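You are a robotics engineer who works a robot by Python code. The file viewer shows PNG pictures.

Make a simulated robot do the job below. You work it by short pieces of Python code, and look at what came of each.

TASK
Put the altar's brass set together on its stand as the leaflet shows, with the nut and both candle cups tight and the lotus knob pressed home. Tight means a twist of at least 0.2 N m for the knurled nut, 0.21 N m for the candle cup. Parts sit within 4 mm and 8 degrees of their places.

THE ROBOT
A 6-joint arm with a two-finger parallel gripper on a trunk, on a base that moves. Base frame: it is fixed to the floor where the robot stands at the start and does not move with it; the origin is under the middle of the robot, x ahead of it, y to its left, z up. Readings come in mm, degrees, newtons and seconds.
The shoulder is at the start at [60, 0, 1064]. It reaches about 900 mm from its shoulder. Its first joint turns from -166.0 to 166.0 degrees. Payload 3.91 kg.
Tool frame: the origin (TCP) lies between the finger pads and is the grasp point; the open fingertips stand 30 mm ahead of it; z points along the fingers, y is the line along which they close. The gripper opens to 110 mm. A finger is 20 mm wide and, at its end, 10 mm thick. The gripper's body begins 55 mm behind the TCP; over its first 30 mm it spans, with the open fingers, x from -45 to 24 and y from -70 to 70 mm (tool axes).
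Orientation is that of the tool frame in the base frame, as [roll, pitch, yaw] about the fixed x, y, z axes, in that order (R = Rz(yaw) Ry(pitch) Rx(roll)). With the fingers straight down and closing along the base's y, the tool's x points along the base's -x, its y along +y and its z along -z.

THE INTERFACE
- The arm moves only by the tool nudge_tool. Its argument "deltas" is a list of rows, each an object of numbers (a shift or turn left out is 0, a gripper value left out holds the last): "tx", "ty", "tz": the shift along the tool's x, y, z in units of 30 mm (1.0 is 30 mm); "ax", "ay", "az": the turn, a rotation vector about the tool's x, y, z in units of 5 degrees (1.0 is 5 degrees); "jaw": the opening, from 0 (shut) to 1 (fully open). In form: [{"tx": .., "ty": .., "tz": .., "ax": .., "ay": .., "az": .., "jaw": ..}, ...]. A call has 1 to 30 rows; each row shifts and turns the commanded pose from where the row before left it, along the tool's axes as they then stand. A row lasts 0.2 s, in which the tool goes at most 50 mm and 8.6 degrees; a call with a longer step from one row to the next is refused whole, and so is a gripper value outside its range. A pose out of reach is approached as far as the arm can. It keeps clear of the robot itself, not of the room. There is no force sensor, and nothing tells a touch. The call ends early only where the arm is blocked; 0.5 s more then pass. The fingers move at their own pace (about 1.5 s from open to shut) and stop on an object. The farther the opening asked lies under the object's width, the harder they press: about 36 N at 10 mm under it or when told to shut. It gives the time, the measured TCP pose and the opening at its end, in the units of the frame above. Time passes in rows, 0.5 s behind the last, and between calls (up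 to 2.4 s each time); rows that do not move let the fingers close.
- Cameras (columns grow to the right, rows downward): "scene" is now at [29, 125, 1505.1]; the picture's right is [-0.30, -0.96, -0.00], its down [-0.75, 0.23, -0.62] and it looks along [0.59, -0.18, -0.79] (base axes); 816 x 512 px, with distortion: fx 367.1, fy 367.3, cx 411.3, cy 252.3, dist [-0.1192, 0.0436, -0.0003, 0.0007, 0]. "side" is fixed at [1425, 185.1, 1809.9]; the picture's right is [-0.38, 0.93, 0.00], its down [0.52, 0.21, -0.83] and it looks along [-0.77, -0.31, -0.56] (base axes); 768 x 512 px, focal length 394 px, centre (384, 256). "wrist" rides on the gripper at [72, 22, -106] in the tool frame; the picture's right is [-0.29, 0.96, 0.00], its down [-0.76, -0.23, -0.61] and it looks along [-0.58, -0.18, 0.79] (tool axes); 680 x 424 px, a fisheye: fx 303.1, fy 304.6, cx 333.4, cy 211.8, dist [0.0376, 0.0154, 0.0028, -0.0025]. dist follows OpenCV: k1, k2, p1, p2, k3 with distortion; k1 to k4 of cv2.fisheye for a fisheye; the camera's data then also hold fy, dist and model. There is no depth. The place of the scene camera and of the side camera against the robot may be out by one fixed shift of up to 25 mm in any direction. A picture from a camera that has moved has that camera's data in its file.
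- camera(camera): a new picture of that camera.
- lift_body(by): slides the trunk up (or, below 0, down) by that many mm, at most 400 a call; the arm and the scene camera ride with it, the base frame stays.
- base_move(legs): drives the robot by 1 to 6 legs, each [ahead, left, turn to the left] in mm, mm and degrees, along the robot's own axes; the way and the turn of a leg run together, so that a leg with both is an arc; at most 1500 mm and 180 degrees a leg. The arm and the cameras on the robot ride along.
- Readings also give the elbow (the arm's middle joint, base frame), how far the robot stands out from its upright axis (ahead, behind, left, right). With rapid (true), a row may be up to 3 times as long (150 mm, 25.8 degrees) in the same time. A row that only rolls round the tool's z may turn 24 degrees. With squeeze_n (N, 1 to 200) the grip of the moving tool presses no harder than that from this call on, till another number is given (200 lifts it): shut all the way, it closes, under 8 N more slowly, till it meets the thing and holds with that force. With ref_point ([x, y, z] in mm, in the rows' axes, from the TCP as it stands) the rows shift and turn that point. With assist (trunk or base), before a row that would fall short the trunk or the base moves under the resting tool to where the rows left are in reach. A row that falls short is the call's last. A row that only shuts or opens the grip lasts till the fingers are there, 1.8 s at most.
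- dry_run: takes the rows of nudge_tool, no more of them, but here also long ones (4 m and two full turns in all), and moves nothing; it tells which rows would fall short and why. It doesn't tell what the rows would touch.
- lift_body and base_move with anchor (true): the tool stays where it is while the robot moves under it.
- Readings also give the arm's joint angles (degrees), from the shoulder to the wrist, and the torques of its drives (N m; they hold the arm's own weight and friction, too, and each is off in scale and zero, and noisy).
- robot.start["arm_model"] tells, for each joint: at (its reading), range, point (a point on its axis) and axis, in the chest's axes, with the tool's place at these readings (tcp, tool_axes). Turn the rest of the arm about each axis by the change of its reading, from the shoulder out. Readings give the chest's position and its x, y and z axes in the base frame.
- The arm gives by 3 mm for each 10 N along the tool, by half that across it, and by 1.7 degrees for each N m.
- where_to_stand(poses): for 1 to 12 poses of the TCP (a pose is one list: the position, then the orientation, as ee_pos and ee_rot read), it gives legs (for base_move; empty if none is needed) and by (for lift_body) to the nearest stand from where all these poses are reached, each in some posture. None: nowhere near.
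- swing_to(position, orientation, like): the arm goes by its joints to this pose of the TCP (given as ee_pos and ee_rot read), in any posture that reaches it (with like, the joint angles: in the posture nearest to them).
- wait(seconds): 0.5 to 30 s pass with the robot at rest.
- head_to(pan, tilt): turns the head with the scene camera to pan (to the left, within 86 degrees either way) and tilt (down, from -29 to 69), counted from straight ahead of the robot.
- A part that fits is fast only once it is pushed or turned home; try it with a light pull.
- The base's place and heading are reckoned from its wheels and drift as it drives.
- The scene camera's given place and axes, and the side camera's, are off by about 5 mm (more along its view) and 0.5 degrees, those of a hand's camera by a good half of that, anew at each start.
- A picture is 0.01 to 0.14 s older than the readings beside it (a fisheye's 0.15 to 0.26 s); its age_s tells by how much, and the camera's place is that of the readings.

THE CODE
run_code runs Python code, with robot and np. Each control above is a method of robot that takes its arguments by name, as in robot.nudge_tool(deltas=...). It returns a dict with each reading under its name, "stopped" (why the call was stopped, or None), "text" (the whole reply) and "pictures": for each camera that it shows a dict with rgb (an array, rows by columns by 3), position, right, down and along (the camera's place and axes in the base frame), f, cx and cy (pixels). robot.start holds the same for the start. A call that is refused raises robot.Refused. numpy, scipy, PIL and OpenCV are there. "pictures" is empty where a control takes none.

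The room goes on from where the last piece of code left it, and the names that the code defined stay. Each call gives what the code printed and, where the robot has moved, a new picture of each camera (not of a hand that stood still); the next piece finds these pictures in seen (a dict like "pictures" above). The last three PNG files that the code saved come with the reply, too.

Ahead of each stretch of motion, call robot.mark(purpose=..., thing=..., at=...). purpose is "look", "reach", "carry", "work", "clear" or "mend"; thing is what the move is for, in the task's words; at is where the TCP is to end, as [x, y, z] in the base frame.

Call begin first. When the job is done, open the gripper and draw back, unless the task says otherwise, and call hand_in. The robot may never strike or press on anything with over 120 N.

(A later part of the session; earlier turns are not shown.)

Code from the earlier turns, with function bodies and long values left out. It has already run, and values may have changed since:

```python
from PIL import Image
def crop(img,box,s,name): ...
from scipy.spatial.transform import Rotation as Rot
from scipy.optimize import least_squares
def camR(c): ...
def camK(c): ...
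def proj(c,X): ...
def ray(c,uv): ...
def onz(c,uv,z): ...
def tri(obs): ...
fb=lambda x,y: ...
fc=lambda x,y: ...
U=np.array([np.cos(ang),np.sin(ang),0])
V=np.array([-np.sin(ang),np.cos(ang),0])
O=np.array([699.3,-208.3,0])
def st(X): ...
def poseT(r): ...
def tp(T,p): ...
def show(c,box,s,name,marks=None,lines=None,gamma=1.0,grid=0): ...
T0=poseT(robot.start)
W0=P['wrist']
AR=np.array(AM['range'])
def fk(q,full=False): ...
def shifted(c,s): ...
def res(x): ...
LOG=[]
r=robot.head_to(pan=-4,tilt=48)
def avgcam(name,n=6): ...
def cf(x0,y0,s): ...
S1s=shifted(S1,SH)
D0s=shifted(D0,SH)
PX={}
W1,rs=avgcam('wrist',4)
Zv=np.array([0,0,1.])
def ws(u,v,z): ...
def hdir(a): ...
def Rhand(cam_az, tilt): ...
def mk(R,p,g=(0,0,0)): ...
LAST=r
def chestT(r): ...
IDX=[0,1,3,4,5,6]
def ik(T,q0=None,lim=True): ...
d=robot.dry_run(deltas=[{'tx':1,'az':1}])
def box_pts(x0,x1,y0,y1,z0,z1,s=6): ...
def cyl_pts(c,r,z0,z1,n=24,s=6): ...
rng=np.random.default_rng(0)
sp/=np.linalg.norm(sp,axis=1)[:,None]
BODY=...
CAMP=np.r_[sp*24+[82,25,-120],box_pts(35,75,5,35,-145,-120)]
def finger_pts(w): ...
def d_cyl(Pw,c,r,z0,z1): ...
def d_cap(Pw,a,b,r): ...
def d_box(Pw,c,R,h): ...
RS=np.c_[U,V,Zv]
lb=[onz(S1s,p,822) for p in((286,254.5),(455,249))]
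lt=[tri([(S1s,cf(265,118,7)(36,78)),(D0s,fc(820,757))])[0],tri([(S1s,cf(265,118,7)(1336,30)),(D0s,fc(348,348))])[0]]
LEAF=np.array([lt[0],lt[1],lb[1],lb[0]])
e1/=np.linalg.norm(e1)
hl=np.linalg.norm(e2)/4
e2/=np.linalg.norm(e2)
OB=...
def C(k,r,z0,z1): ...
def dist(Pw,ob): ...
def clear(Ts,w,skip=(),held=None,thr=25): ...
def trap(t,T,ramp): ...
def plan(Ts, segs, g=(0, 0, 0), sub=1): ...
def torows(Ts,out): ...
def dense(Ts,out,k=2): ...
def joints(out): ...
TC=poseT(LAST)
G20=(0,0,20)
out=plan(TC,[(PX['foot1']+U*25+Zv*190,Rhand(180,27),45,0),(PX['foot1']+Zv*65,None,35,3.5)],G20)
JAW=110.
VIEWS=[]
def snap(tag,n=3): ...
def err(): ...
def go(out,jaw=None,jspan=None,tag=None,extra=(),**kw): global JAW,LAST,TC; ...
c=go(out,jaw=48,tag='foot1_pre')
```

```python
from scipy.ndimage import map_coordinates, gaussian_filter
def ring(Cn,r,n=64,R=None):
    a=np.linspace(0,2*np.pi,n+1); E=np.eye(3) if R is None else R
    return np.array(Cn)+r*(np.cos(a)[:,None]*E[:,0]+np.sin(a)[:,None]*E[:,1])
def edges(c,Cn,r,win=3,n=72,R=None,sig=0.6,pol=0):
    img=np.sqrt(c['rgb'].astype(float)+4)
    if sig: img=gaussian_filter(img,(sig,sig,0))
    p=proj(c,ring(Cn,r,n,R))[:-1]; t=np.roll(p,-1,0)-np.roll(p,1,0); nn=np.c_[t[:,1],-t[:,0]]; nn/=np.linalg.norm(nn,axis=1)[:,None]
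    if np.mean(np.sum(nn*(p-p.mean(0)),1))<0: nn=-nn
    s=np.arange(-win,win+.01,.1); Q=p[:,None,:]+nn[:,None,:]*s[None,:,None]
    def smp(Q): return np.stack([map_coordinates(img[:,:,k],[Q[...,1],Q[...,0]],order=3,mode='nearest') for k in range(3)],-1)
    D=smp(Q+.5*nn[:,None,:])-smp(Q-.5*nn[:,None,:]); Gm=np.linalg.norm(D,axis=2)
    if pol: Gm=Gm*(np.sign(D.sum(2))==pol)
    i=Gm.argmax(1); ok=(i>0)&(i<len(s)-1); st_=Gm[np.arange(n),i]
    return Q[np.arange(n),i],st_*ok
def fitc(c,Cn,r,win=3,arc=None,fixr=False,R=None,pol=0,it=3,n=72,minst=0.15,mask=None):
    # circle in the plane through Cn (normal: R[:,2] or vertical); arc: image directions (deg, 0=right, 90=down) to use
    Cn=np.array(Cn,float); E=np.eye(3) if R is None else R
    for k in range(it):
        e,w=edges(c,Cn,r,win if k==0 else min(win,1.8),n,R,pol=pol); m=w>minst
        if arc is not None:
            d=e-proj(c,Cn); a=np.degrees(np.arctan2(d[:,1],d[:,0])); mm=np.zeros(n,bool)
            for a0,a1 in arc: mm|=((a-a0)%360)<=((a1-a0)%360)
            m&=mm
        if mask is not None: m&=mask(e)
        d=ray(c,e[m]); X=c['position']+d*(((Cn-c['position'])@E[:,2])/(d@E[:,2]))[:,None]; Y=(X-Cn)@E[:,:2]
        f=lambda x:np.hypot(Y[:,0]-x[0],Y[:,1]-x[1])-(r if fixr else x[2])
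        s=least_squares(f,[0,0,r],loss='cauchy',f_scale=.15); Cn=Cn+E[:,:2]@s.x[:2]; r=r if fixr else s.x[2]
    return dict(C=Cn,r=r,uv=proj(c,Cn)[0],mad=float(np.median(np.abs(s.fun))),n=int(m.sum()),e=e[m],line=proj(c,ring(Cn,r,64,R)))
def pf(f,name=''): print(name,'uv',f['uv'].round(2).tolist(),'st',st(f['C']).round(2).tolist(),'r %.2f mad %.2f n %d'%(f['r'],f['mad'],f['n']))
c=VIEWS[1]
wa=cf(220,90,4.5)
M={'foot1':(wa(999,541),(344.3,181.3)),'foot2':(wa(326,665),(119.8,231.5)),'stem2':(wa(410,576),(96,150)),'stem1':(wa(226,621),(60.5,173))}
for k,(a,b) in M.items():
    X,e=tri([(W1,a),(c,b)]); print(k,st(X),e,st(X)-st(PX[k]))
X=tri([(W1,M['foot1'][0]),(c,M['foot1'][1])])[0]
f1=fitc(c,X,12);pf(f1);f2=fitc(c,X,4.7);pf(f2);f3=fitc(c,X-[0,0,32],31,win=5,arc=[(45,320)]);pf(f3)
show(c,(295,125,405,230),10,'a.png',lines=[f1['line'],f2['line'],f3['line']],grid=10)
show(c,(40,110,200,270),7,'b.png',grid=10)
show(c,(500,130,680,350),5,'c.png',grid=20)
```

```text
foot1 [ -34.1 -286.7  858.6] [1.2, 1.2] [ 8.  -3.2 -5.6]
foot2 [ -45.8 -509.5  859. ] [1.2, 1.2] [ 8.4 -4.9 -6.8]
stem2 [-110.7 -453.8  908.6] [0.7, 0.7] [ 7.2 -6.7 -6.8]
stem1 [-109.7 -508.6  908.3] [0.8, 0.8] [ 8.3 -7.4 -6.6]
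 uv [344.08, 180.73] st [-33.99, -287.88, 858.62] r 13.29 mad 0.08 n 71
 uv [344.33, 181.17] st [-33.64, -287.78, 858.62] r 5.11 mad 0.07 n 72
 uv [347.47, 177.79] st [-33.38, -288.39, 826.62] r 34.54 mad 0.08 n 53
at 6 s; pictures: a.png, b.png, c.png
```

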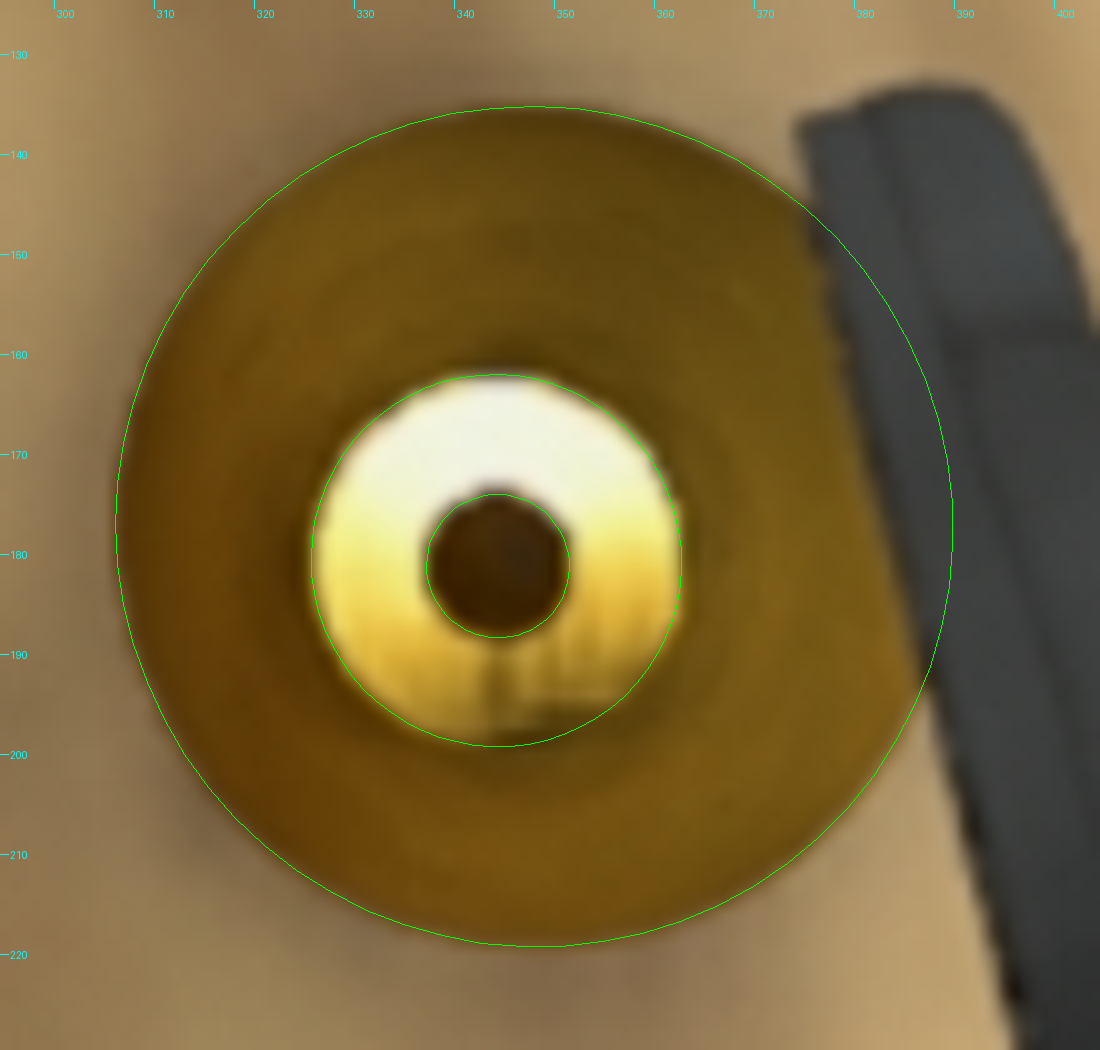

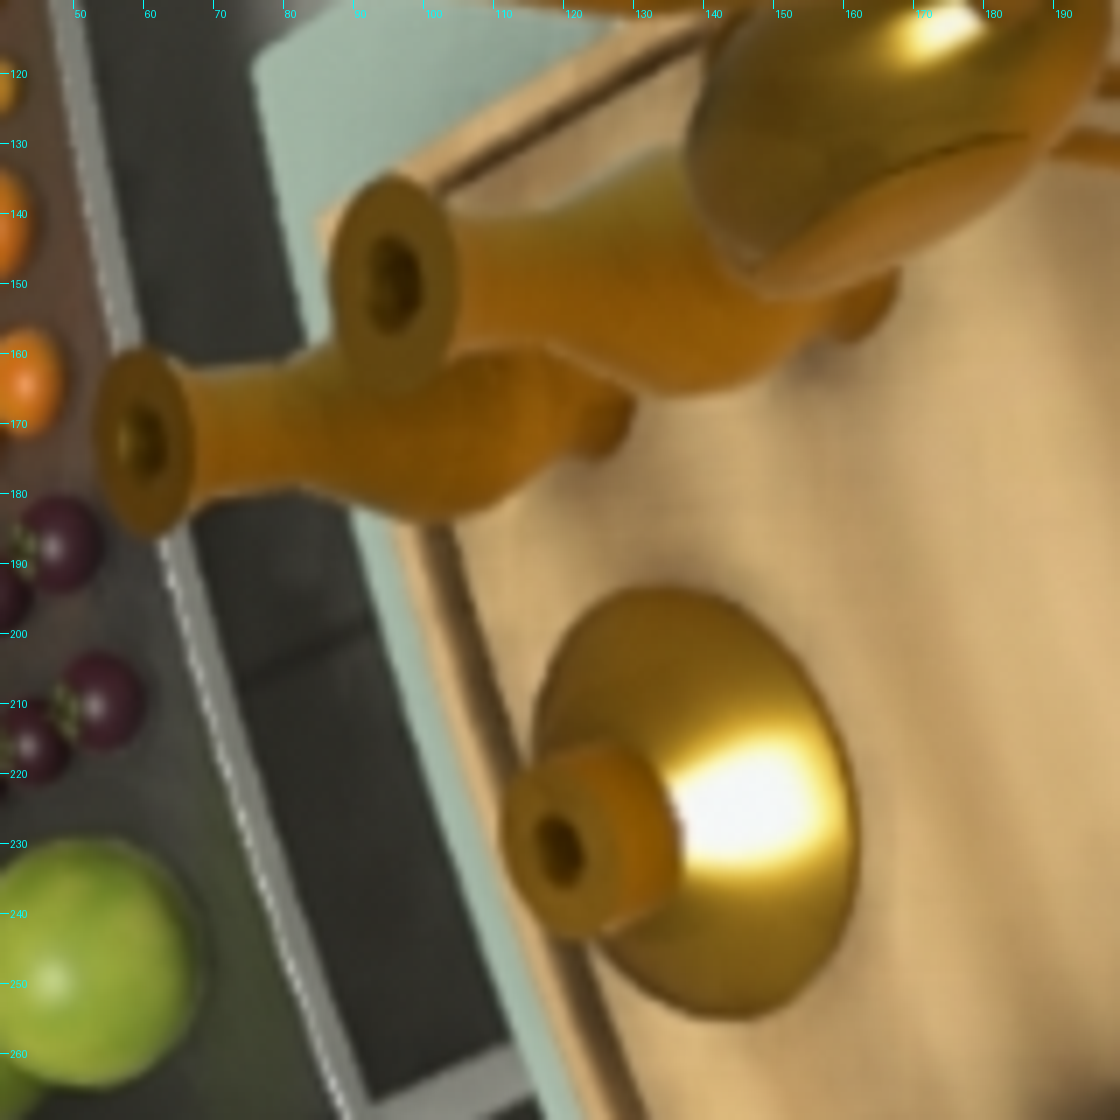

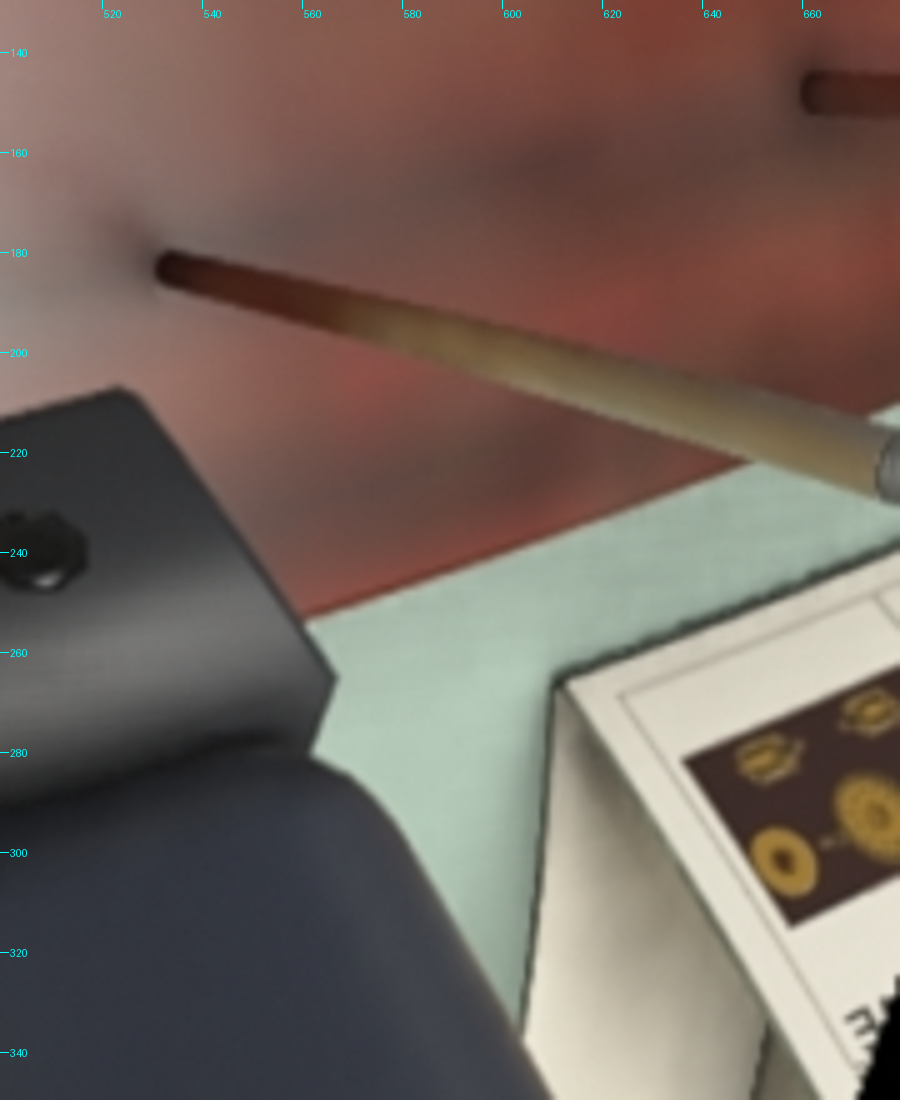

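```python
def tile(ims,name,cols=None):
    cols=cols or len(ims); w=max(i.width for i in ims);h=max(i.height for i in ims);rows=(len(ims)+cols-1)//cols
    B=Image.new('RGB',(w*cols+4*(cols-1),h*rows+4*(rows-1)))
    for k,i in enumerate(ims): B.paste(i,((k%cols)*(w+4),(k//cols)*(h+4)))
    B.save(name)
def z(c,p,h=20,s=10,**kw): 
    x,y=int(round(p[0])),int(round(p[1])); kw.setdefault('grid',5 if h<=25 else 10); return show(c,(x-h,y-h,x+h,y+h),s,None,**kw)
tile([z(W0,(232,195),25,9,gamma=.7),z(W0,(445,138),25,9,gamma=.7),z(W1,(232,195),25,9,gamma=.7),z(W1,(445,138),25,9,gamma=.7),z(c,(280,180),25,9,gamma=.7),z(c,(385,150),25,9,gamma=.7)],'a.png',3)
tile([z(c,p,15,11,gamma=.5) for p in[(150,309),(206,302),(412,263),(506,240),(142,290),(524,208),(120,343),(567,266)]],'b.png',4)
```

```text
at 6 s; pictures: a.png, b.png
```

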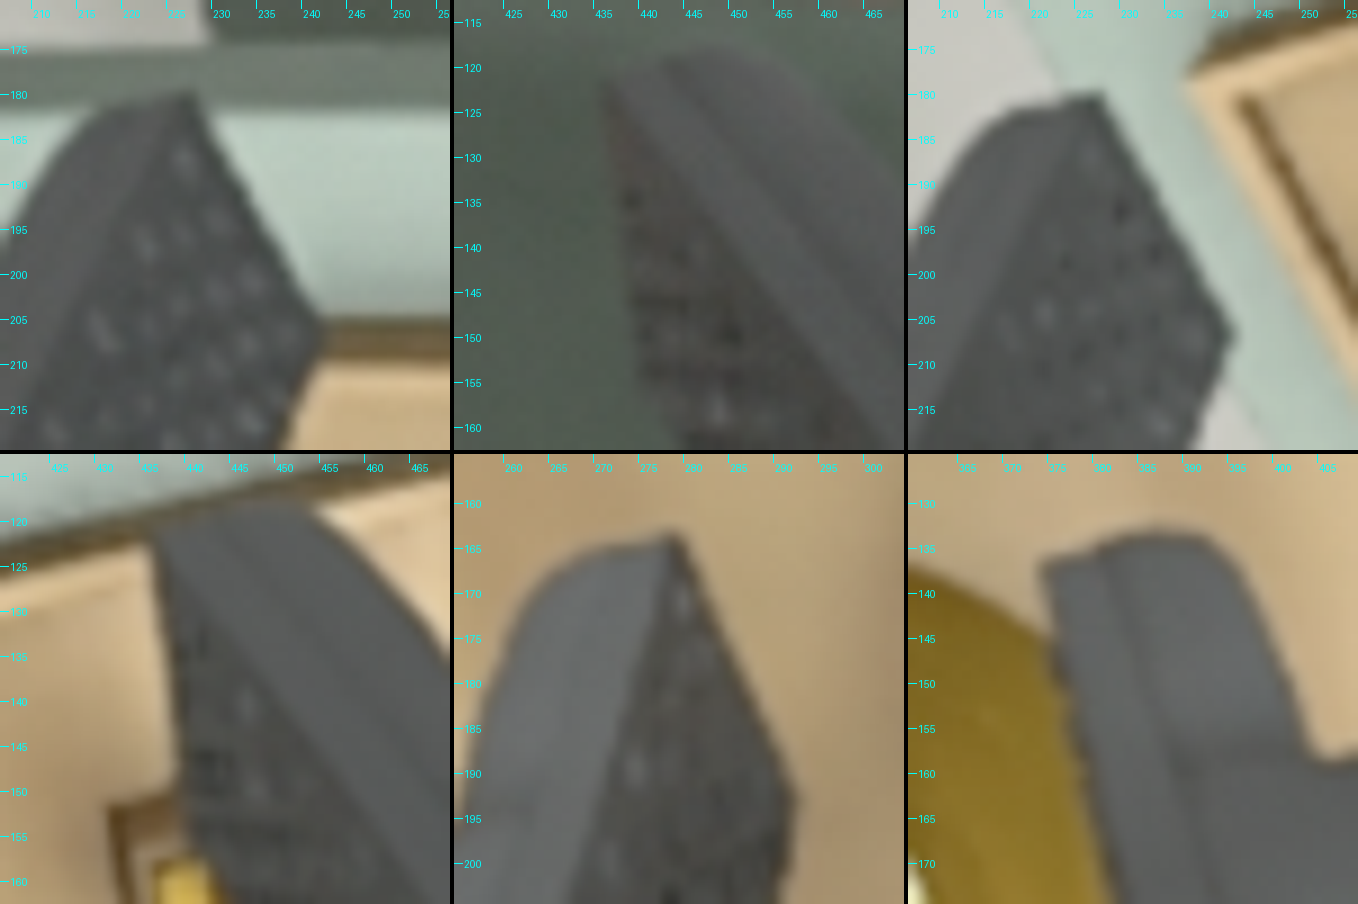

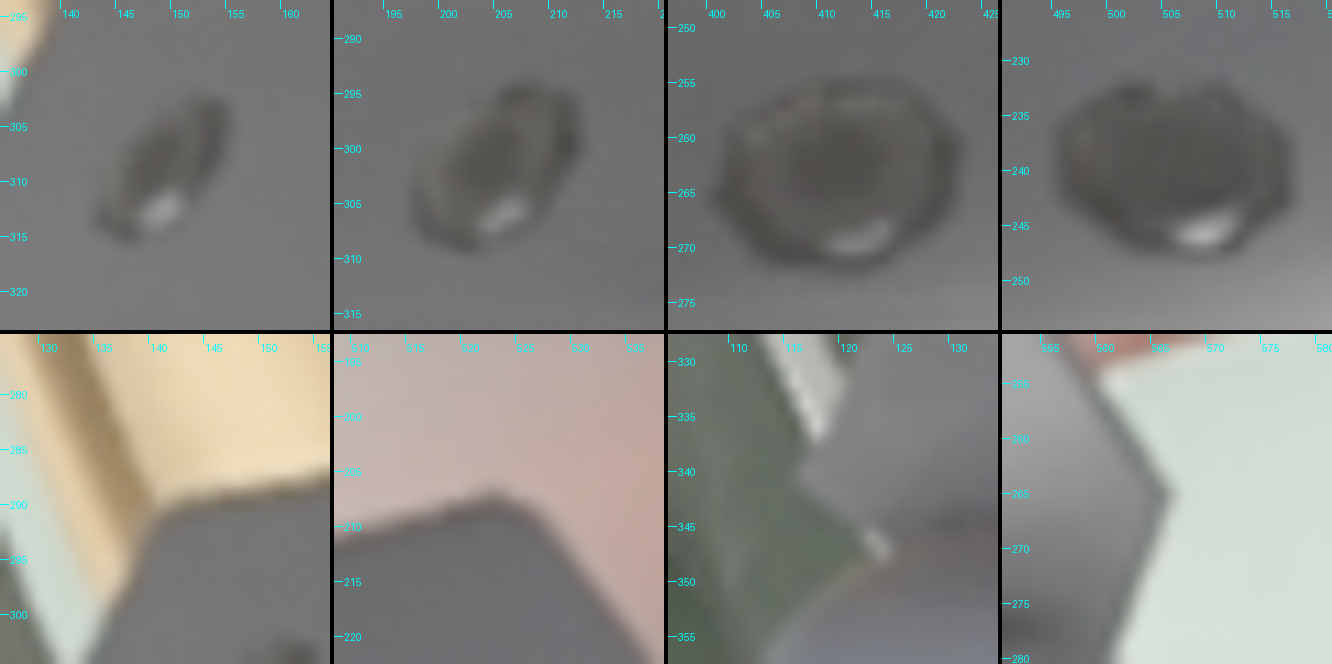

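```python
def nominal(c):
    T=c['T']; Rc=camR(c).T; return T[:3,:3].T@(c['position']-T[:3,3]), T[:3,:3].T@Rc
W0['T']=T0
for v in (W0,W1,c): a,b=nominal(v); print(a.round(2).tolist(),b.T.round(4).tolist())
CP0=np.mean([nominal(v)[0] for v in (W0,W1,c)],0); CR0=Rot.from_matrix([nominal(v)[1] for v in (W0,W1,c)]).mean().as_matrix()
HE=np.zeros(6)
def wcam(T,he=None,base=None):
    he=HE if he is None else he
    d=dict(W1 if base is None else base); R=T[:3,:3]@Rot.from_rotvec(np.radians(he[3:6])).as_matrix()@CR0
    d['position']=T[:3,:3]@(CP0+he[:3])+T[:3,3]; d['right'],d['down'],d['along']=R.T; return d
I4=np.eye(4)
PAD=[(110,1,-1,(227.7,179.6)),(110,-1,-1,(242.8,206.5)),(110,1,1,(436,121.7)),(110,-1,1,(440.3,154.5)),(47.8,1,-1,(279,163.2)),(47.8,-1,-1,(292.8,192.5)),(47.8,1,1,(374,136.4))]
SCR=[(149.3,309),(205.2,301.7),(411.8,263.3),(506.3,239.7)]; PLT=[(116.3,341),(566.9,265)]
def grip_res(he,x):
    k=wcam(I4,he); a,zt,dw,xs,y1,y2,zs,yp,zp=x; r=[]
    for w,sx,sy,uv in PAD: r+=list((proj(k,[sx*a,sy*(w/2+dw),zt])[0]-uv)/.4)
    r+=list(((proj(k,[[xs,-y2,zs],[xs,-y1,zs],[xs,y1,zs],[xs,y2,zs]])-SCR)/.6).ravel())
    r+=list(((proj(k,[[xs,-yp,zp],[xs,yp,zp]])-PLT)/.6).ravel())
    r+=[(zt-29.7)/.7,(a-9.5)/1,dw/.3,(xs-23)/2]
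    return r
GX0=[9.5,30,0,23,20,42,-63,53,-75]
s=least_squares(lambda x:np.r_[grip_res(x[:6],x[6:]),x[:3]/3,x[3:6]/.3],np.r_[np.zeros(6),GX0])
np.set_printoptions(precision=2)
print(s.x,s.fun); print(np.sqrt(np.diag(np.linalg.inv(s.jac.T@s.jac))))
HE=s.x[:6].copy();GX=s.x[6:].copy()
def cal(v): return wcam(v['T'],None,v)
for k,(a,b) in M.items():
    X,e=tri([(cal(W1),a),(cal(c),b)]); print(k,st(X),e)
```

```text
[73.1, 23.0, -106.8] [[-0.2905, 0.9569, -0.0005], [-0.7611, -0.2314, -0.6059], [-0.5799, -0.1757, 0.7955]]
[71.33, 23.78, -105.92] [[-0.2895, 0.9572, 0.0018], [-0.7613, -0.2291, -0.6066], [-0.5803, -0.177, 0.795]]
[73.5, 20.56, -108.07] [[-0.2904, 0.9569, -0.0011], [-0.7606, -0.2315, -0.6065], [-0.5806, -0.1753, 0.7951]]
[ -2.19   0.65   1.71   0.09  -0.1    0.27   9.33  29.61   0.56  22.41  25.18  45.93 -63.49  54.66 -73.91] [-0.65 -0.03 -0.36 -0.42 -0.29 -0.88  0.23  0.57  1.38  0.08  0.12 -0.08 -0.38  0.75  0.04 -0.12  0.34  0.11  0.28  0.29 -0.04 -0.25 -0.59  0.07
 -0.31 -0.07 -0.13 -0.17  1.86 -0.29 -0.73  0.22  0.57  0.29 -0.35  0.9 ]
[0.72 0.43 0.94 0.12 0.27 0.11 0.1  0.68 0.18 0.67 0.3  0.5  0.9  0.58 0.89]
foot1 [ -31.74 -286.75  856.86] [0.8, 0.8]
foot2 [ -43.86 -511.67  854.94] [0.6, 0.6]
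stem2 [-109.14 -454.97  905.06] [1.2, 1.2]
stem1 [-108.53 -510.38  904.77] [1.0, 1.0]
at 6 s; pictures: none, as the robot has not moved
```

```python
HE[:3]+=CP0-np.array([72,22,-106.]); CP0=np.array([72,22,-106.])
def toolT(v):
    R=camR(v).T@CR0.T; T=np.eye(4);T[:3,:3]=R;T[:3,3]=np.array(v['position'])-R@CP0; return T
for v in [W0]+VIEWS: v['Tee']=v['T']; v['T']=toolT(v)
def derr(A,B): return (RS.T@(A[:3,3]-B[:3,3])).round(2).tolist(), np.degrees(RS.T@Rot.from_matrix(A[:3,:3]@B[:3,:3].T).as_rotvec()).round(2).tolist()
for v in VIEWS: print(derr(v['T'],v['Tcmd']),derr(v['Tee'],v['Tcmd']))
def snap(tag,n=3):
    c,_=avgcam('wrist',n); c['Tee']=poseT(LAST); c['T']=toolT(c); c['Tcmd']=TC.copy(); c['tag']=tag; c['w']=LAST['width']; c['q']=LAST['joint angles']; VIEWS.append(c)
    print(' view',len(VIEWS)-1,tag,'cam-cmd',derr(c['T'],TC)); return cal(c)
for k,(a,b) in M.items():
    X,e=tri([(cal(W1),a),(cal(c),b)]); print(k,st(X),e)
k1=cal(VIEWS[1]);k0=cal(VIEWS[0])
X=tri([(k0,M['foot2'][0]),(k1,M['foot2'][1])])[0]
f1=fitc(k1,X,13,win=2,arc=[(80,280)]);pf(f1)
f2=fitc(k1,X,5,win=2);pf(f2)
L=[ring(X-[0,0,h],r_) for h,r_ in[(0,13),(14,13),(32,35),(36,35)]]
tile([z(k1,(135,222),40,8,lines=[proj(k1,l) for l in L]),z(k0,(295,228),25,12.8,lines=[proj(k0,l) for l in L])],'a.png')
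```

```text
([0.66, 1.65, -0.05], [-0.1, 0.01, 0.04]) ([0.0, 0.0, 0.0], [0.0, 0.0, 0.0])
([0.25, -0.78, -0.91], [-0.04, -0.13, -0.1]) ([0.6, 0.56, -3.43], [-0.09, -0.1, -0.05])
foot1 [ -32.53 -286.95  858.92] [0.4, 0.4]
foot2 [ -44.95 -509.64  858.77] [0.6, 0.6]
stem2 [-109.63 -453.56  908.26] [0.0, 0.0]
stem1 [-108.96 -508.38  908.03] [0.1, 0.1]
 uv [120.05, 230.55] st [-45.46, -509.55, 858.77] r 13.67 mad 0.12 n 31
 uv [119.36, 231.15] st [-45.12, -510.87, 858.77] r 5.00 mad 0.13 n 72
at 6 s; pictures: a.png
```

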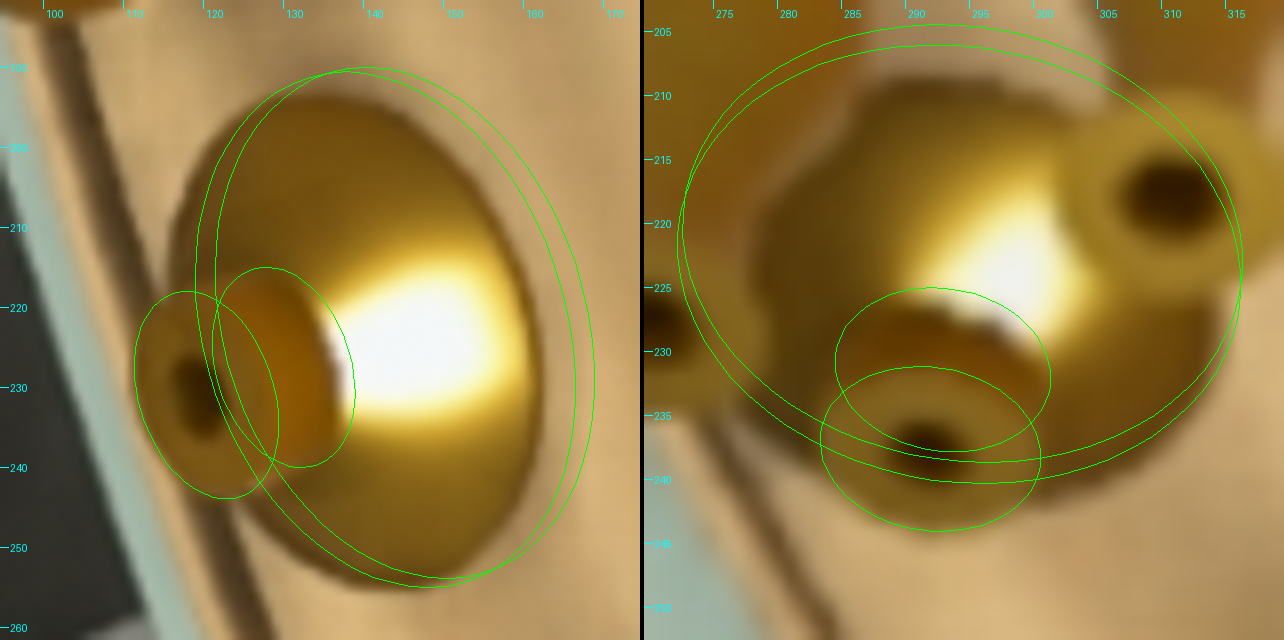

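```python
def comp(T,v=None):
    # commanded pose that should bring the measured pose to T, from the offset at the last view
    v=VIEWS[-1] if v is None else v
    dR=v['Tcmd'][:3,:3]@v['T'][:3,:3].T; dp=v['Tcmd'][:3,3]-v['T'][:3,3]
    A=T.copy();A[:3,:3]=dR@T[:3,:3];A[:3,3]+=dp;return A
def seg(T,g,v,ov=0): return (tp(T,g)[0],T[:3,:3],v,ov)
X=tri([(k0,M['foot1'][0]),(k1,M['foot1'][1])])[0]
f1=fitc(k1,X,13.3);pf(f1);f2=fitc(k1,X,5.1);pf(f2)
F1=(f1['C']+f2['C'])/2
Tg=mk(Rhand(180,27),F1+Zv*4.4,G20)
out=plan(TC,[seg(comp(Tg),G20,25)],G20)
print(len(out),clear(dense(TC,out),48))
k2=go(out,extra=[{},{'jaw':0}],tag='foot1_grip')
f1=fitc(k2,F1,13.3,win=6,arc=[(45,110),(215,290)]);pf(f1);f2=fitc(k2,F1,5.1,win=5);pf(f2)
def intool(k,X): return (np.array(X)-k['T'][:3,3])@k['T'][:3,:3]
print('in tool',intool(k2,f2['C']),intool(k2,f1['C']))
show(k2,(250,100,410,250),7,'a.png',lines=[f1['line'],f2['line']],marks=proj(k2,F1),grid=10)
```

```text
uv [344.09, 180.75] st [-32.76, -287.39, 858.92] r 13.21 mad 0.08 n 71
 uv [344.34, 181.17] st [-32.44, -287.29, 858.92] r 5.08 mad 0.07 n 72
6 {('fing', 'foot1'): (8.5, 11)}
t 8.2 stopped None w 25.1 err ([0.07, 1.27, -2.05], [-0.04, 0.07, 0.1]) q [24.9, 63.1, 0.0, 56.5, -11.0, 85.5, -21.4] tq [0.98, -22.26, 0.06, -5.99, -0.08, 0.55, 0.17] chest [186.0, -86.0, 1063.0]
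 view 2 foot1_grip cam-cmd ([-0.86, 2.25, -0.45], [0.04, -0.02, 0.23])
 uv [332.46, 175.41] st [-33.4, -284.34, 858.92] r 13.17 mad 0.06 n 28
 uv [332.65, 175.57] st [-33.3, -284.27, 858.92] r 5.14 mad 0.06 n 72
in tool [-2.62  0.05 24.14] [-2.53 -0.02 24.19]
at 8 s; pictures: scene, wrist, side, a.png
```

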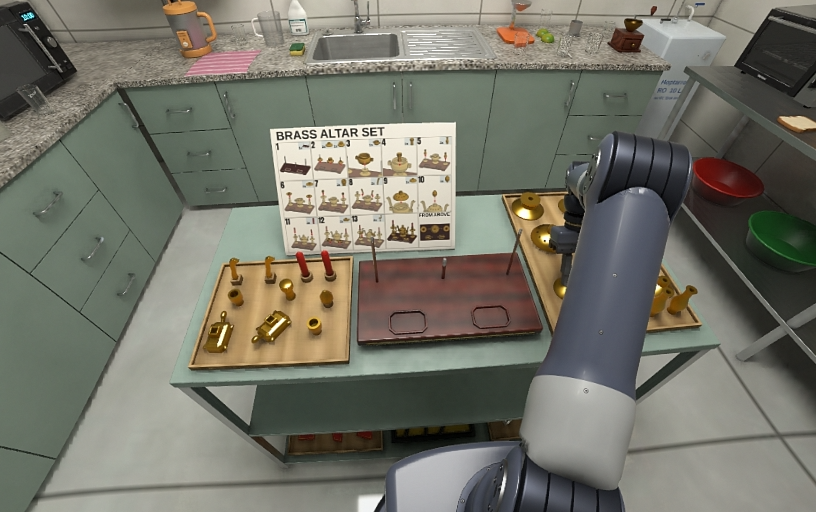

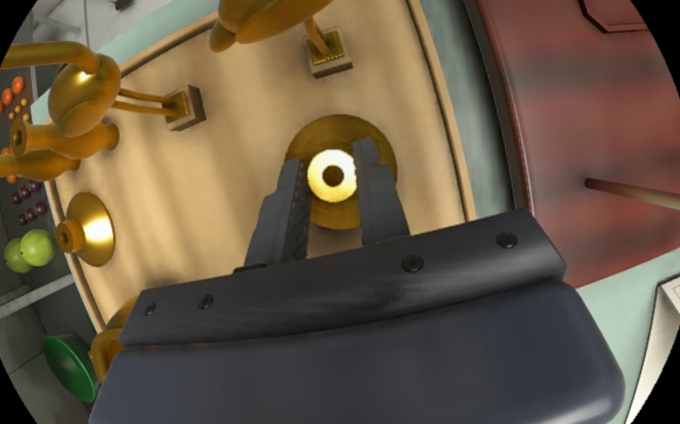

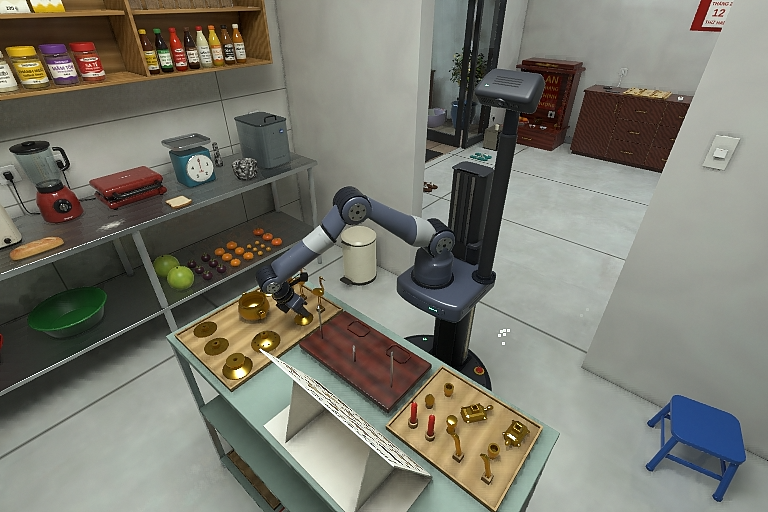

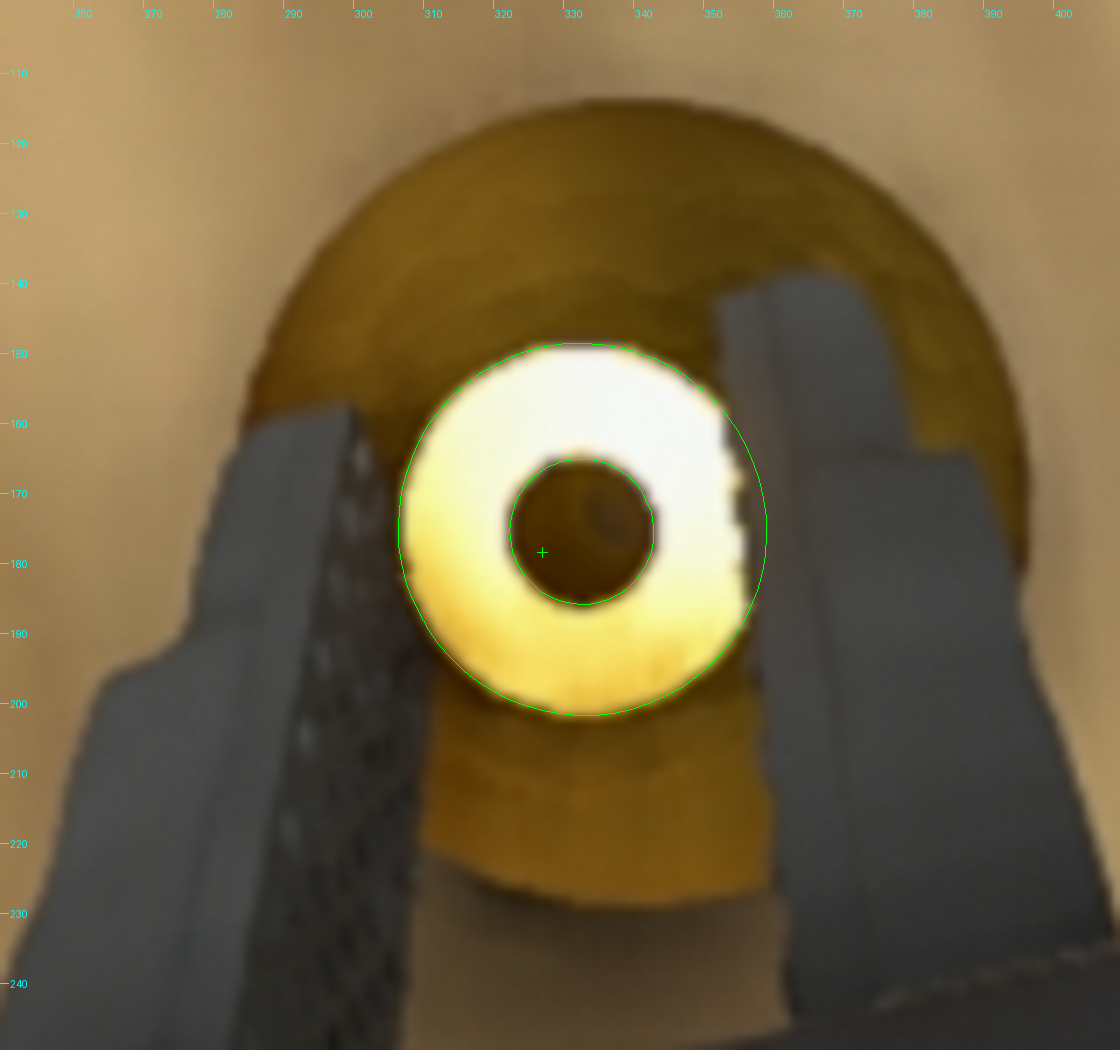

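```python
def rodfit(k,X,r,z0,z1,win=4,n=30,mask=None):
    # silhouette edges of a vertical cylinder; returns the azimuths of its two tangent planes
    img=gaussian_filter(np.sqrt(k['rgb'].astype(float)+4),(.6,.6,0)); o=k['position']; X=np.array(X,float)
    h=X[:2]-o[:2]; D=np.linalg.norm(h); a0=np.arctan2(h[1],h[0]); res_=[];E=[]
    for sg in(1,-1):
        a=a0+sg*np.arcsin(r/D); q=o[:2]+np.sqrt(D*D-r*r)*np.array([np.cos(a),np.sin(a)])
        p=proj(k,[[q[0],q[1],z_] for z_ in np.linspace(z0,z1,n)]); t=np.gradient(p,axis=0); nn=np.c_[t[:,1],-t[:,0]]; nn/=np.linalg.norm(nn,axis=1)[:,None]
        s=np.arange(-win,win+.01,.1); Q=p[:,None,:]+nn[:,None,:]*s[None,:,None]
        smp=lambda Q:np.stack([map_coordinates(img[:,:,j],[Q[...,1],Q[...,0]],order=3,mode='nearest') for j in range(3)],-1)
        Gm=np.linalg.norm(smp(Q+.5*nn[:,None,:])-smp(Q-.5*nn[:,None,:]),axis=2); i=Gm.argmax(1); e=Q[np.arange(n),i]
        ok=(i>0)&(i<len(s)-1)&(e[:,0]<677)&(e[:,0]>2)&(e[:,1]>2)
        if mask is not None: ok&=mask(e)
        d=ray(k,e[ok]); az=np.arctan2(d[:,1],d[:,0]); az=(az-a0+np.pi)%(2*np.pi)-np.pi; res_.append(az); E.append(e[ok])
    m=[np.median(x) for x in res_]
    return dict(off=D*np.tan((m[0]+m[1])/2),r=D*np.sin((m[0]-m[1])/2),az=a0+(m[0]+m[1])/2,sd=[float(np.median(np.abs(x-mm))*D) for x,mm in zip(res_,m)],e=np.r_[E[0],E[1]],E=E,all=[x*D for x in res_])
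tile([z(k,p,25,9) for k in (k1,k2) for p in ([(538,183),(342,92),(228,128)] if k is k1 else [(590,183),(328,55),(185,107)])],'a.png',3)
for nm,Xg in(('foot2',tri([(k0,M['foot2'][0]),(k1,M['foot2'][1])])[0]),('stem2',tri([(k0,M['stem2'][0]),(k1,M['stem2'][1])])[0])):
    fs=[fitc(k,Xg,5,win=3) for k in(k0,k1,k2)]
    for f in fs: pf(f,nm)
    X,e=tri([(k,f['uv']) for k,f in zip((k0,k1,k2),fs)]); print(st(X),e)
    kk=[wcam(v['Tcmd'],None,v) for v in VIEWS[:3]]; X,e=tri([(k,f['uv']) for k,f in zip(kk,fs)]); print('cmd',st(X),e)
```

```text
foot2 uv [291.71, 238.05] st [-44.44, -510.16, 858.77] r 4.44 mad 0.15 n 72
foot2 uv [119.36, 231.15] st [-45.12, -510.87, 858.77] r 5.00 mad 0.13 n 72
foot2 uv [64.86, 237.93] st [-45.66, -505.7, 858.77] r 4.00 mad 0.16 n 64
[ -45.1  -509.96  858.15] [0.9, 1.1, 1.8]
cmd [ -45.3  -511.47  857.99] [0.6, 0.3, 0.8]
stem2 uv [310.89, 218.07] st [-108.9, -453.6, 908.26] r 4.59 mad 0.02 n 72
stem2 uv [95.48, 150.19] st [-109.71, -454.21, 908.26] r 5.08 mad 0.17 n 72
stem2 uv [18.54, 137.45] st [-109.71, -449.47, 908.26] r 4.24 mad 0.17 n 72
[-109.81 -453.11  908.06] [0.9, 0.9, 1.8]
cmd [-110.15 -454.64  907.98] [0.7, 0.2, 0.9]
at 8 s; pictures: a.png
```

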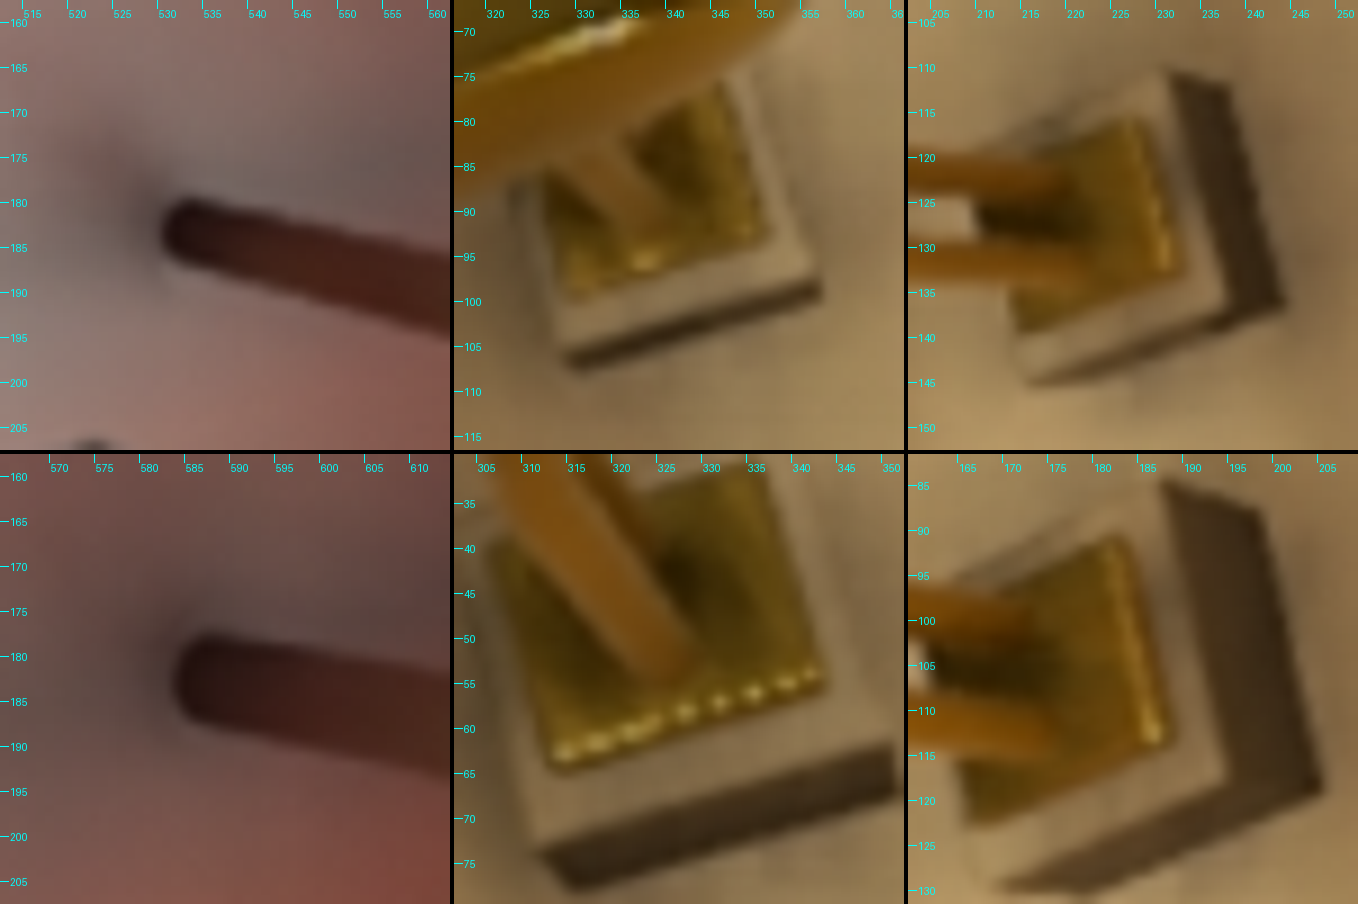

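```python
cor=[((330.5,107.5),(316,78.5)),((352.3,93.3),(344,56)),((328.5,100),(313.5,65.2)),((231,110),(187.8,84.2)),((237.8,112),(198.6,87.5)),((244.5,137),(205.6,119)),((233.5,133),(189.5,114)),((534,183.2),(587.5,182.5))]
for nm in('T','Tee','Tcmd'):
    kk=[wcam(v[nm],None,v) for v in VIEWS[1:3]]
    print(nm)
    for a,b in cor:
        X,e=tri([(kk[0],a),(kk[1],b)]); print('  ',st(X),e)
```

```text
T
   [ -90.4  -284.74  829.23] [1.3, 1.3]
   [ -91.96 -264.71  850.84] [1.1, 1.1]
   [ -93.45 -282.57  845.5 ] [1.7, 1.7]
   [-115.14 -365.92  834.1 ] [1.3, 1.3]
   [-114.53 -365.21  822.16] [1.5, 1.5]
   [ -91.4 -365.7  821.3] [1.4, 1.4]
   [ -95.58 -369.6   833.63] [1.1, 1.1]
   [   0.45 -152.22  863.61] [0.5, 0.5]
Tee
   [ -89.76 -284.56  827.64] [0.2, 0.2]
   [ -92.39 -264.6   845.11] [0.1, 0.1]
   [ -93.02 -282.46  843.  ] [0.6, 0.6]
   [-111.95 -361.85  839.73] [0.4, 0.4]
   [-111.3  -361.09  828.43] [0.6, 0.6]
   [ -88.57 -360.54  829.71] [0.5, 0.5]
   [ -92.67 -364.51  840.94] [0.2, 0.2]
   [   3.04 -147.32  853.95] [0.2, 0.2]
Tcmd
   [ -92.31 -286.38  820.95] [0.2, 0.2]
   [ -95.28 -265.56  838.37] [0.2, 0.2]
   [ -95.64 -284.18  837.29] [0.3, 0.3]
   [-113.97 -364.95  837.81] [0.1, 0.1]
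   [-113.37 -364.24  826.1 ] [0.2, 0.2]
   [ -89.87 -363.22  828.37] [0.2, 0.2]
   [ -94.03 -367.23  839.88] [0.1, 0.1]
   [   4.51 -143.67  849.68] [0.7, 0.7]
at 8 s; pictures: none, as the robot has not moved
```

```python
def cal(v):
    d=wcam(v['Tcmd'],None,v); d['T']=v['Tcmd']; return d
def K(i): return cal(VIEWS[i])
k0,k1,k2=K(0),K(1),K(2)
show(k0,(560,130,680,240),11,'a.png',grid=10)
for k,zz in((k1,(860,960)),(k2,(860,915))):
    X=ws(4.5,-146,850)
    for it in range(3):
        f=rodfit(k,X,3.1,*zz,win=5 if it==0 else 2.5); h=X-k['position'];h[2]=0;h/=np.linalg.norm(h); X=X+np.cross(Zv,h)*f['off']
    print(st(X),f['r'],f['sd'],f['all'][0].round(2),f['all'][1].round(2))
```

```text
[   3.11 -145.36  850.  ] 2.9099357115387114 [0.09608056405598027, 0.13997008155598706] [2.66 2.88 2.74 2.67 2.89 2.69 2.83 2.9  2.71 2.84 2.72 2.91 2.85 2.98 2.86 3.04 3.04 2.99 3.16 2.94 2.89 3.05 3.1  3.05 3.   2.9  2.96 3.01 3.01] [-2.73 -2.81 -2.81 -2.89 -2.82 -2.89 -2.76 -2.77 -2.9  -2.91 -2.97 -2.91 -2.79 -2.86 -2.92 -2.86 -3.1  -2.87 -3.1  -3.05 -3.32 -3.21 -3.31 -3.3
 -3.35 -3.25 -3.39 -3.29 -3.29 -3.24]
[   4.49 -146.    850.  ] 3.0056794700509877 [0.044063898406462604, 0.12166518790144697] [3.05 3.05 2.99 2.89 2.89 3.   3.05 2.9  2.95 2.95 3.05 2.95 3.   3.1  3.05 2.91 3.01 3.15 3.01 3.1  3.06 2.97 3.06 2.97 3.1  3.02 2.98 2.98 3.02
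 2.98] [-2.77 -2.88 -2.89 -2.83 -2.89 -2.79 -2.79 -2.79 -2.9  -2.95 -2.95 -3.   -2.96 -3.05 -3.05 -2.96 -3.05 -2.87 -3.01 -3.15 -3.06 -3.14 -3.14 -3.1
 -3.14 -3.14 -3.18 -3.14 -3.14 -3.1 ]
at 8 s; pictures: a.png
```

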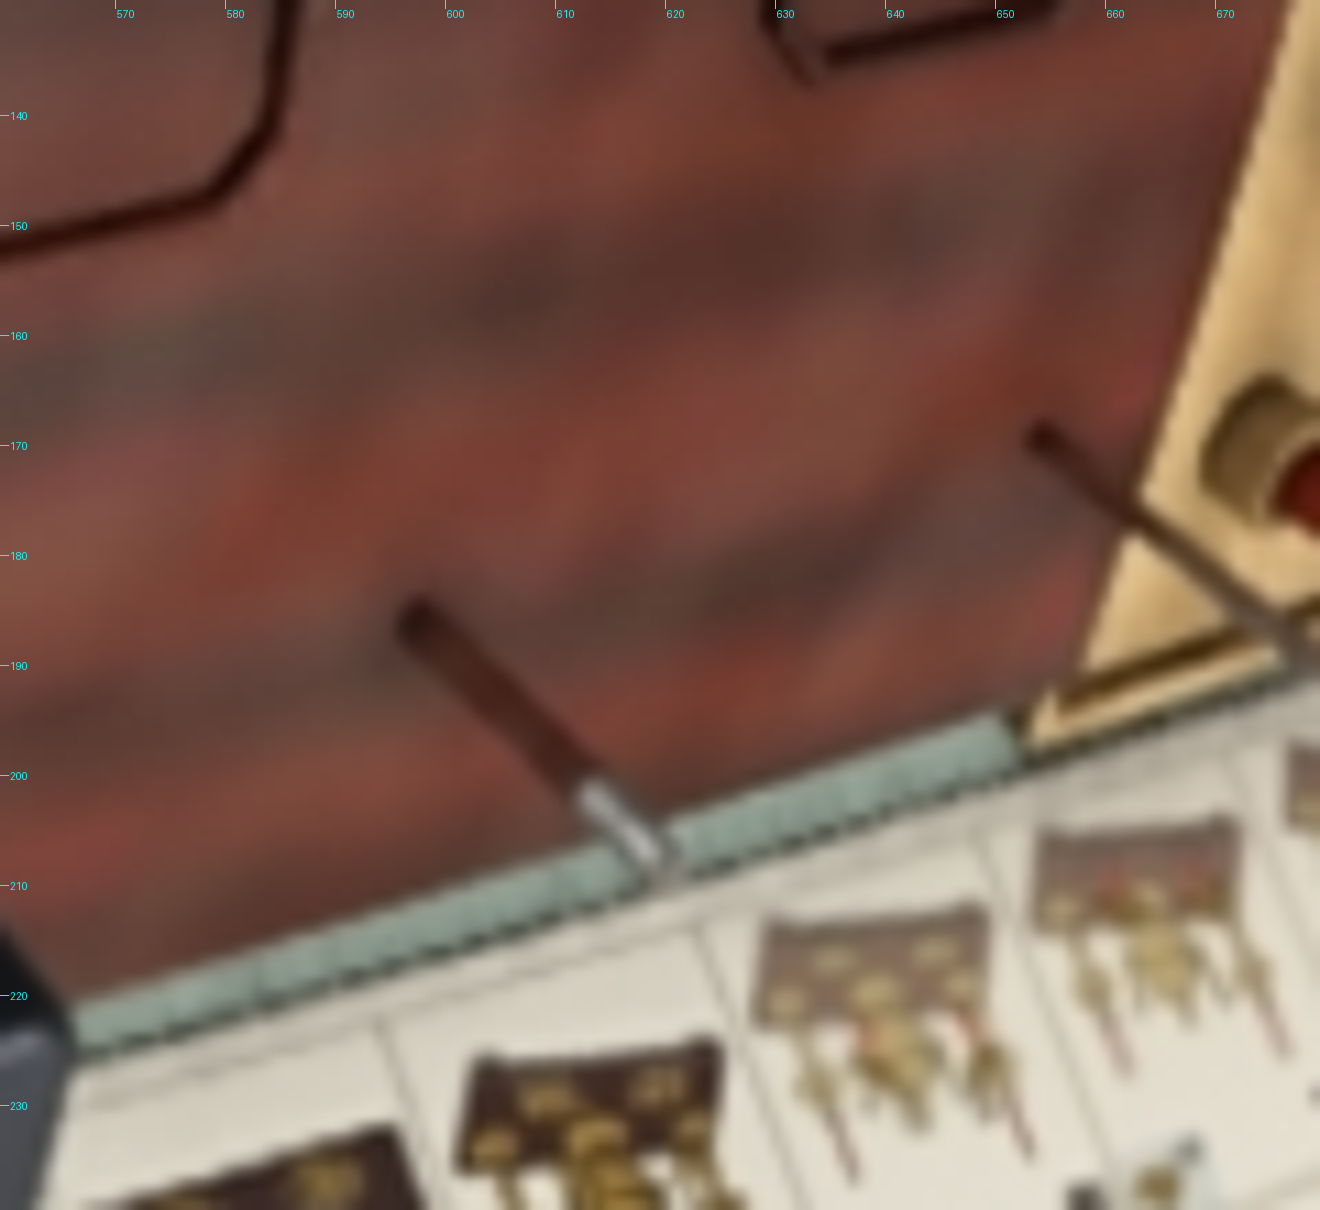

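```python
def bestT(v):
    T=v['Tcmd'].copy()
    if 'Tba' in v: return v['Tba']
    T[:3,:3]=Rot.from_matrix([v['T'][:3,:3],v['Tee'][:3,:3]]).mean().as_matrix(); return T
def cal(v):
    T=bestT(v); d=wcam(T,None,v); d['T']=T; return d
k0,k1,k2=K(0),K(1),K(2)
for k,zz in((k1,(860,960)),(k2,(860,915))):
    X=ws(4.5,-146,850)
    for it in range(3):
        f=rodfit(k,X,3.0,*zz,win=5 if it==0 else 2.5); h=X-k['position'];h[2]=0;h/=np.linalg.norm(h); X=X+np.cross(Zv,h)*f['off']
    print(st(X),f['r'],f['sd'])
def shiftOB(k,d):
    OB[k]=[(o[0],o[1]+d,o[2]+d,o[3]) if o[0]=='cap' else ((o[0],o[1]+d*[1,1,0],o[2],o[3]+d[2],o[4]+d[2]) if o[0]=='cyl' else (o[0],o[1]+d,o[2],o[3])) for o in OB[k]]
for k in OB:
    right=k in('foot1','foot2','stem1','stem2','drip1','drip2','ped','lid','bowl','crane1','crane2')
    shiftOB(k,U*8.5+V*(-5 if right else -1)+Zv*(-4 if right else (4 if k=='table' else -1)))
HF=np.array([-2.58,0.02,24.16]); AX=Rhand(180,27).T@Zv   # foot top centre and its axis in the tool frame
def held_pts(top,ax,prof):
    e1=np.cross(ax,[0,1,0]);e1/=np.linalg.norm(e1);E=np.c_[e1,np.cross(ax,e1),ax]
    return np.vstack([ring(top-ax*h,r,24,E) for h,r in prof])
FOOT=held_pts(HF,AX,[(0,13),(10,13),(18,24),(25,34),(30,34),(30,20),(30,10)])
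del OB['foot1']
p0=tp(TC,HF)[0]
out=plan(TC,[(p0+Zv*50,None,30,0),(ws(4,-197,1040),None,40,2.5)],HF)
print(len(out),clear(dense(TC,out),26,held=FOOT,thr=40),joints(out))
robot.mark(purpose='carry',thing='candlestick foot',at=mk(Rhand(180,27),ws(4,-146,880),HF)[:3,3].tolist())
k3=go(out,tag='foot1_beside')
show(k3,(270,90,470,240),6.5,'a.png',marks=proj(k3,[ws(4,-146,992),tp(k3['T'],HF)[0]]),grid=10)
```

```text
[   3.37 -145.48  850.  ] 2.939389146223778 [0.14981591070101927, 0.10625635318905724]
[   4.09 -145.85  850.  ] 2.9983194944035465 [0.03425347219244661, 0.12511737255182215]
8 {('fing', 'table'): (27.6, 0), ('held', 'table'): (6.2, 0), ('held', 'crane1'): (22.8, 0), ('held', 'rodR'): (18.9, 13)} ('qmin', array([ 15.53,  50.78,   0.  ,  46.22, -10.91,  86.54, -21.72]), 'qmax', array([ 24.9 ,  62.22,   0.  ,  56.24,  -7.24, 109.12, -16.08]), 'end', array([ 15.53,  50.78,   0.  ,  46.22,  -7.24, 109.12, -16.08]), 'step', array([2.14, 2.92, 0.  , 2.62, 0.83, 4.16, 1.44]))
t 10.2 stopped None w 25.1 err ([-1.09, -0.24, -2.28], [-0.04, 0.17, 0.1]) q [15.5, 50.7, 0.0, 46.7, -7.4, 108.8, -16.1] tq [0.3, -22.18, 0.02, -7.36, 0.1, 0.74, 0.14] chest [186.2, -85.8, 1063.0]
 view 3 foot1_beside cam-cmd ([-0.23, 1.85, -0.03], [-0.11, 0.02, 0.08])
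at 10 s; pictures: scene, wrist, side, a.png
```

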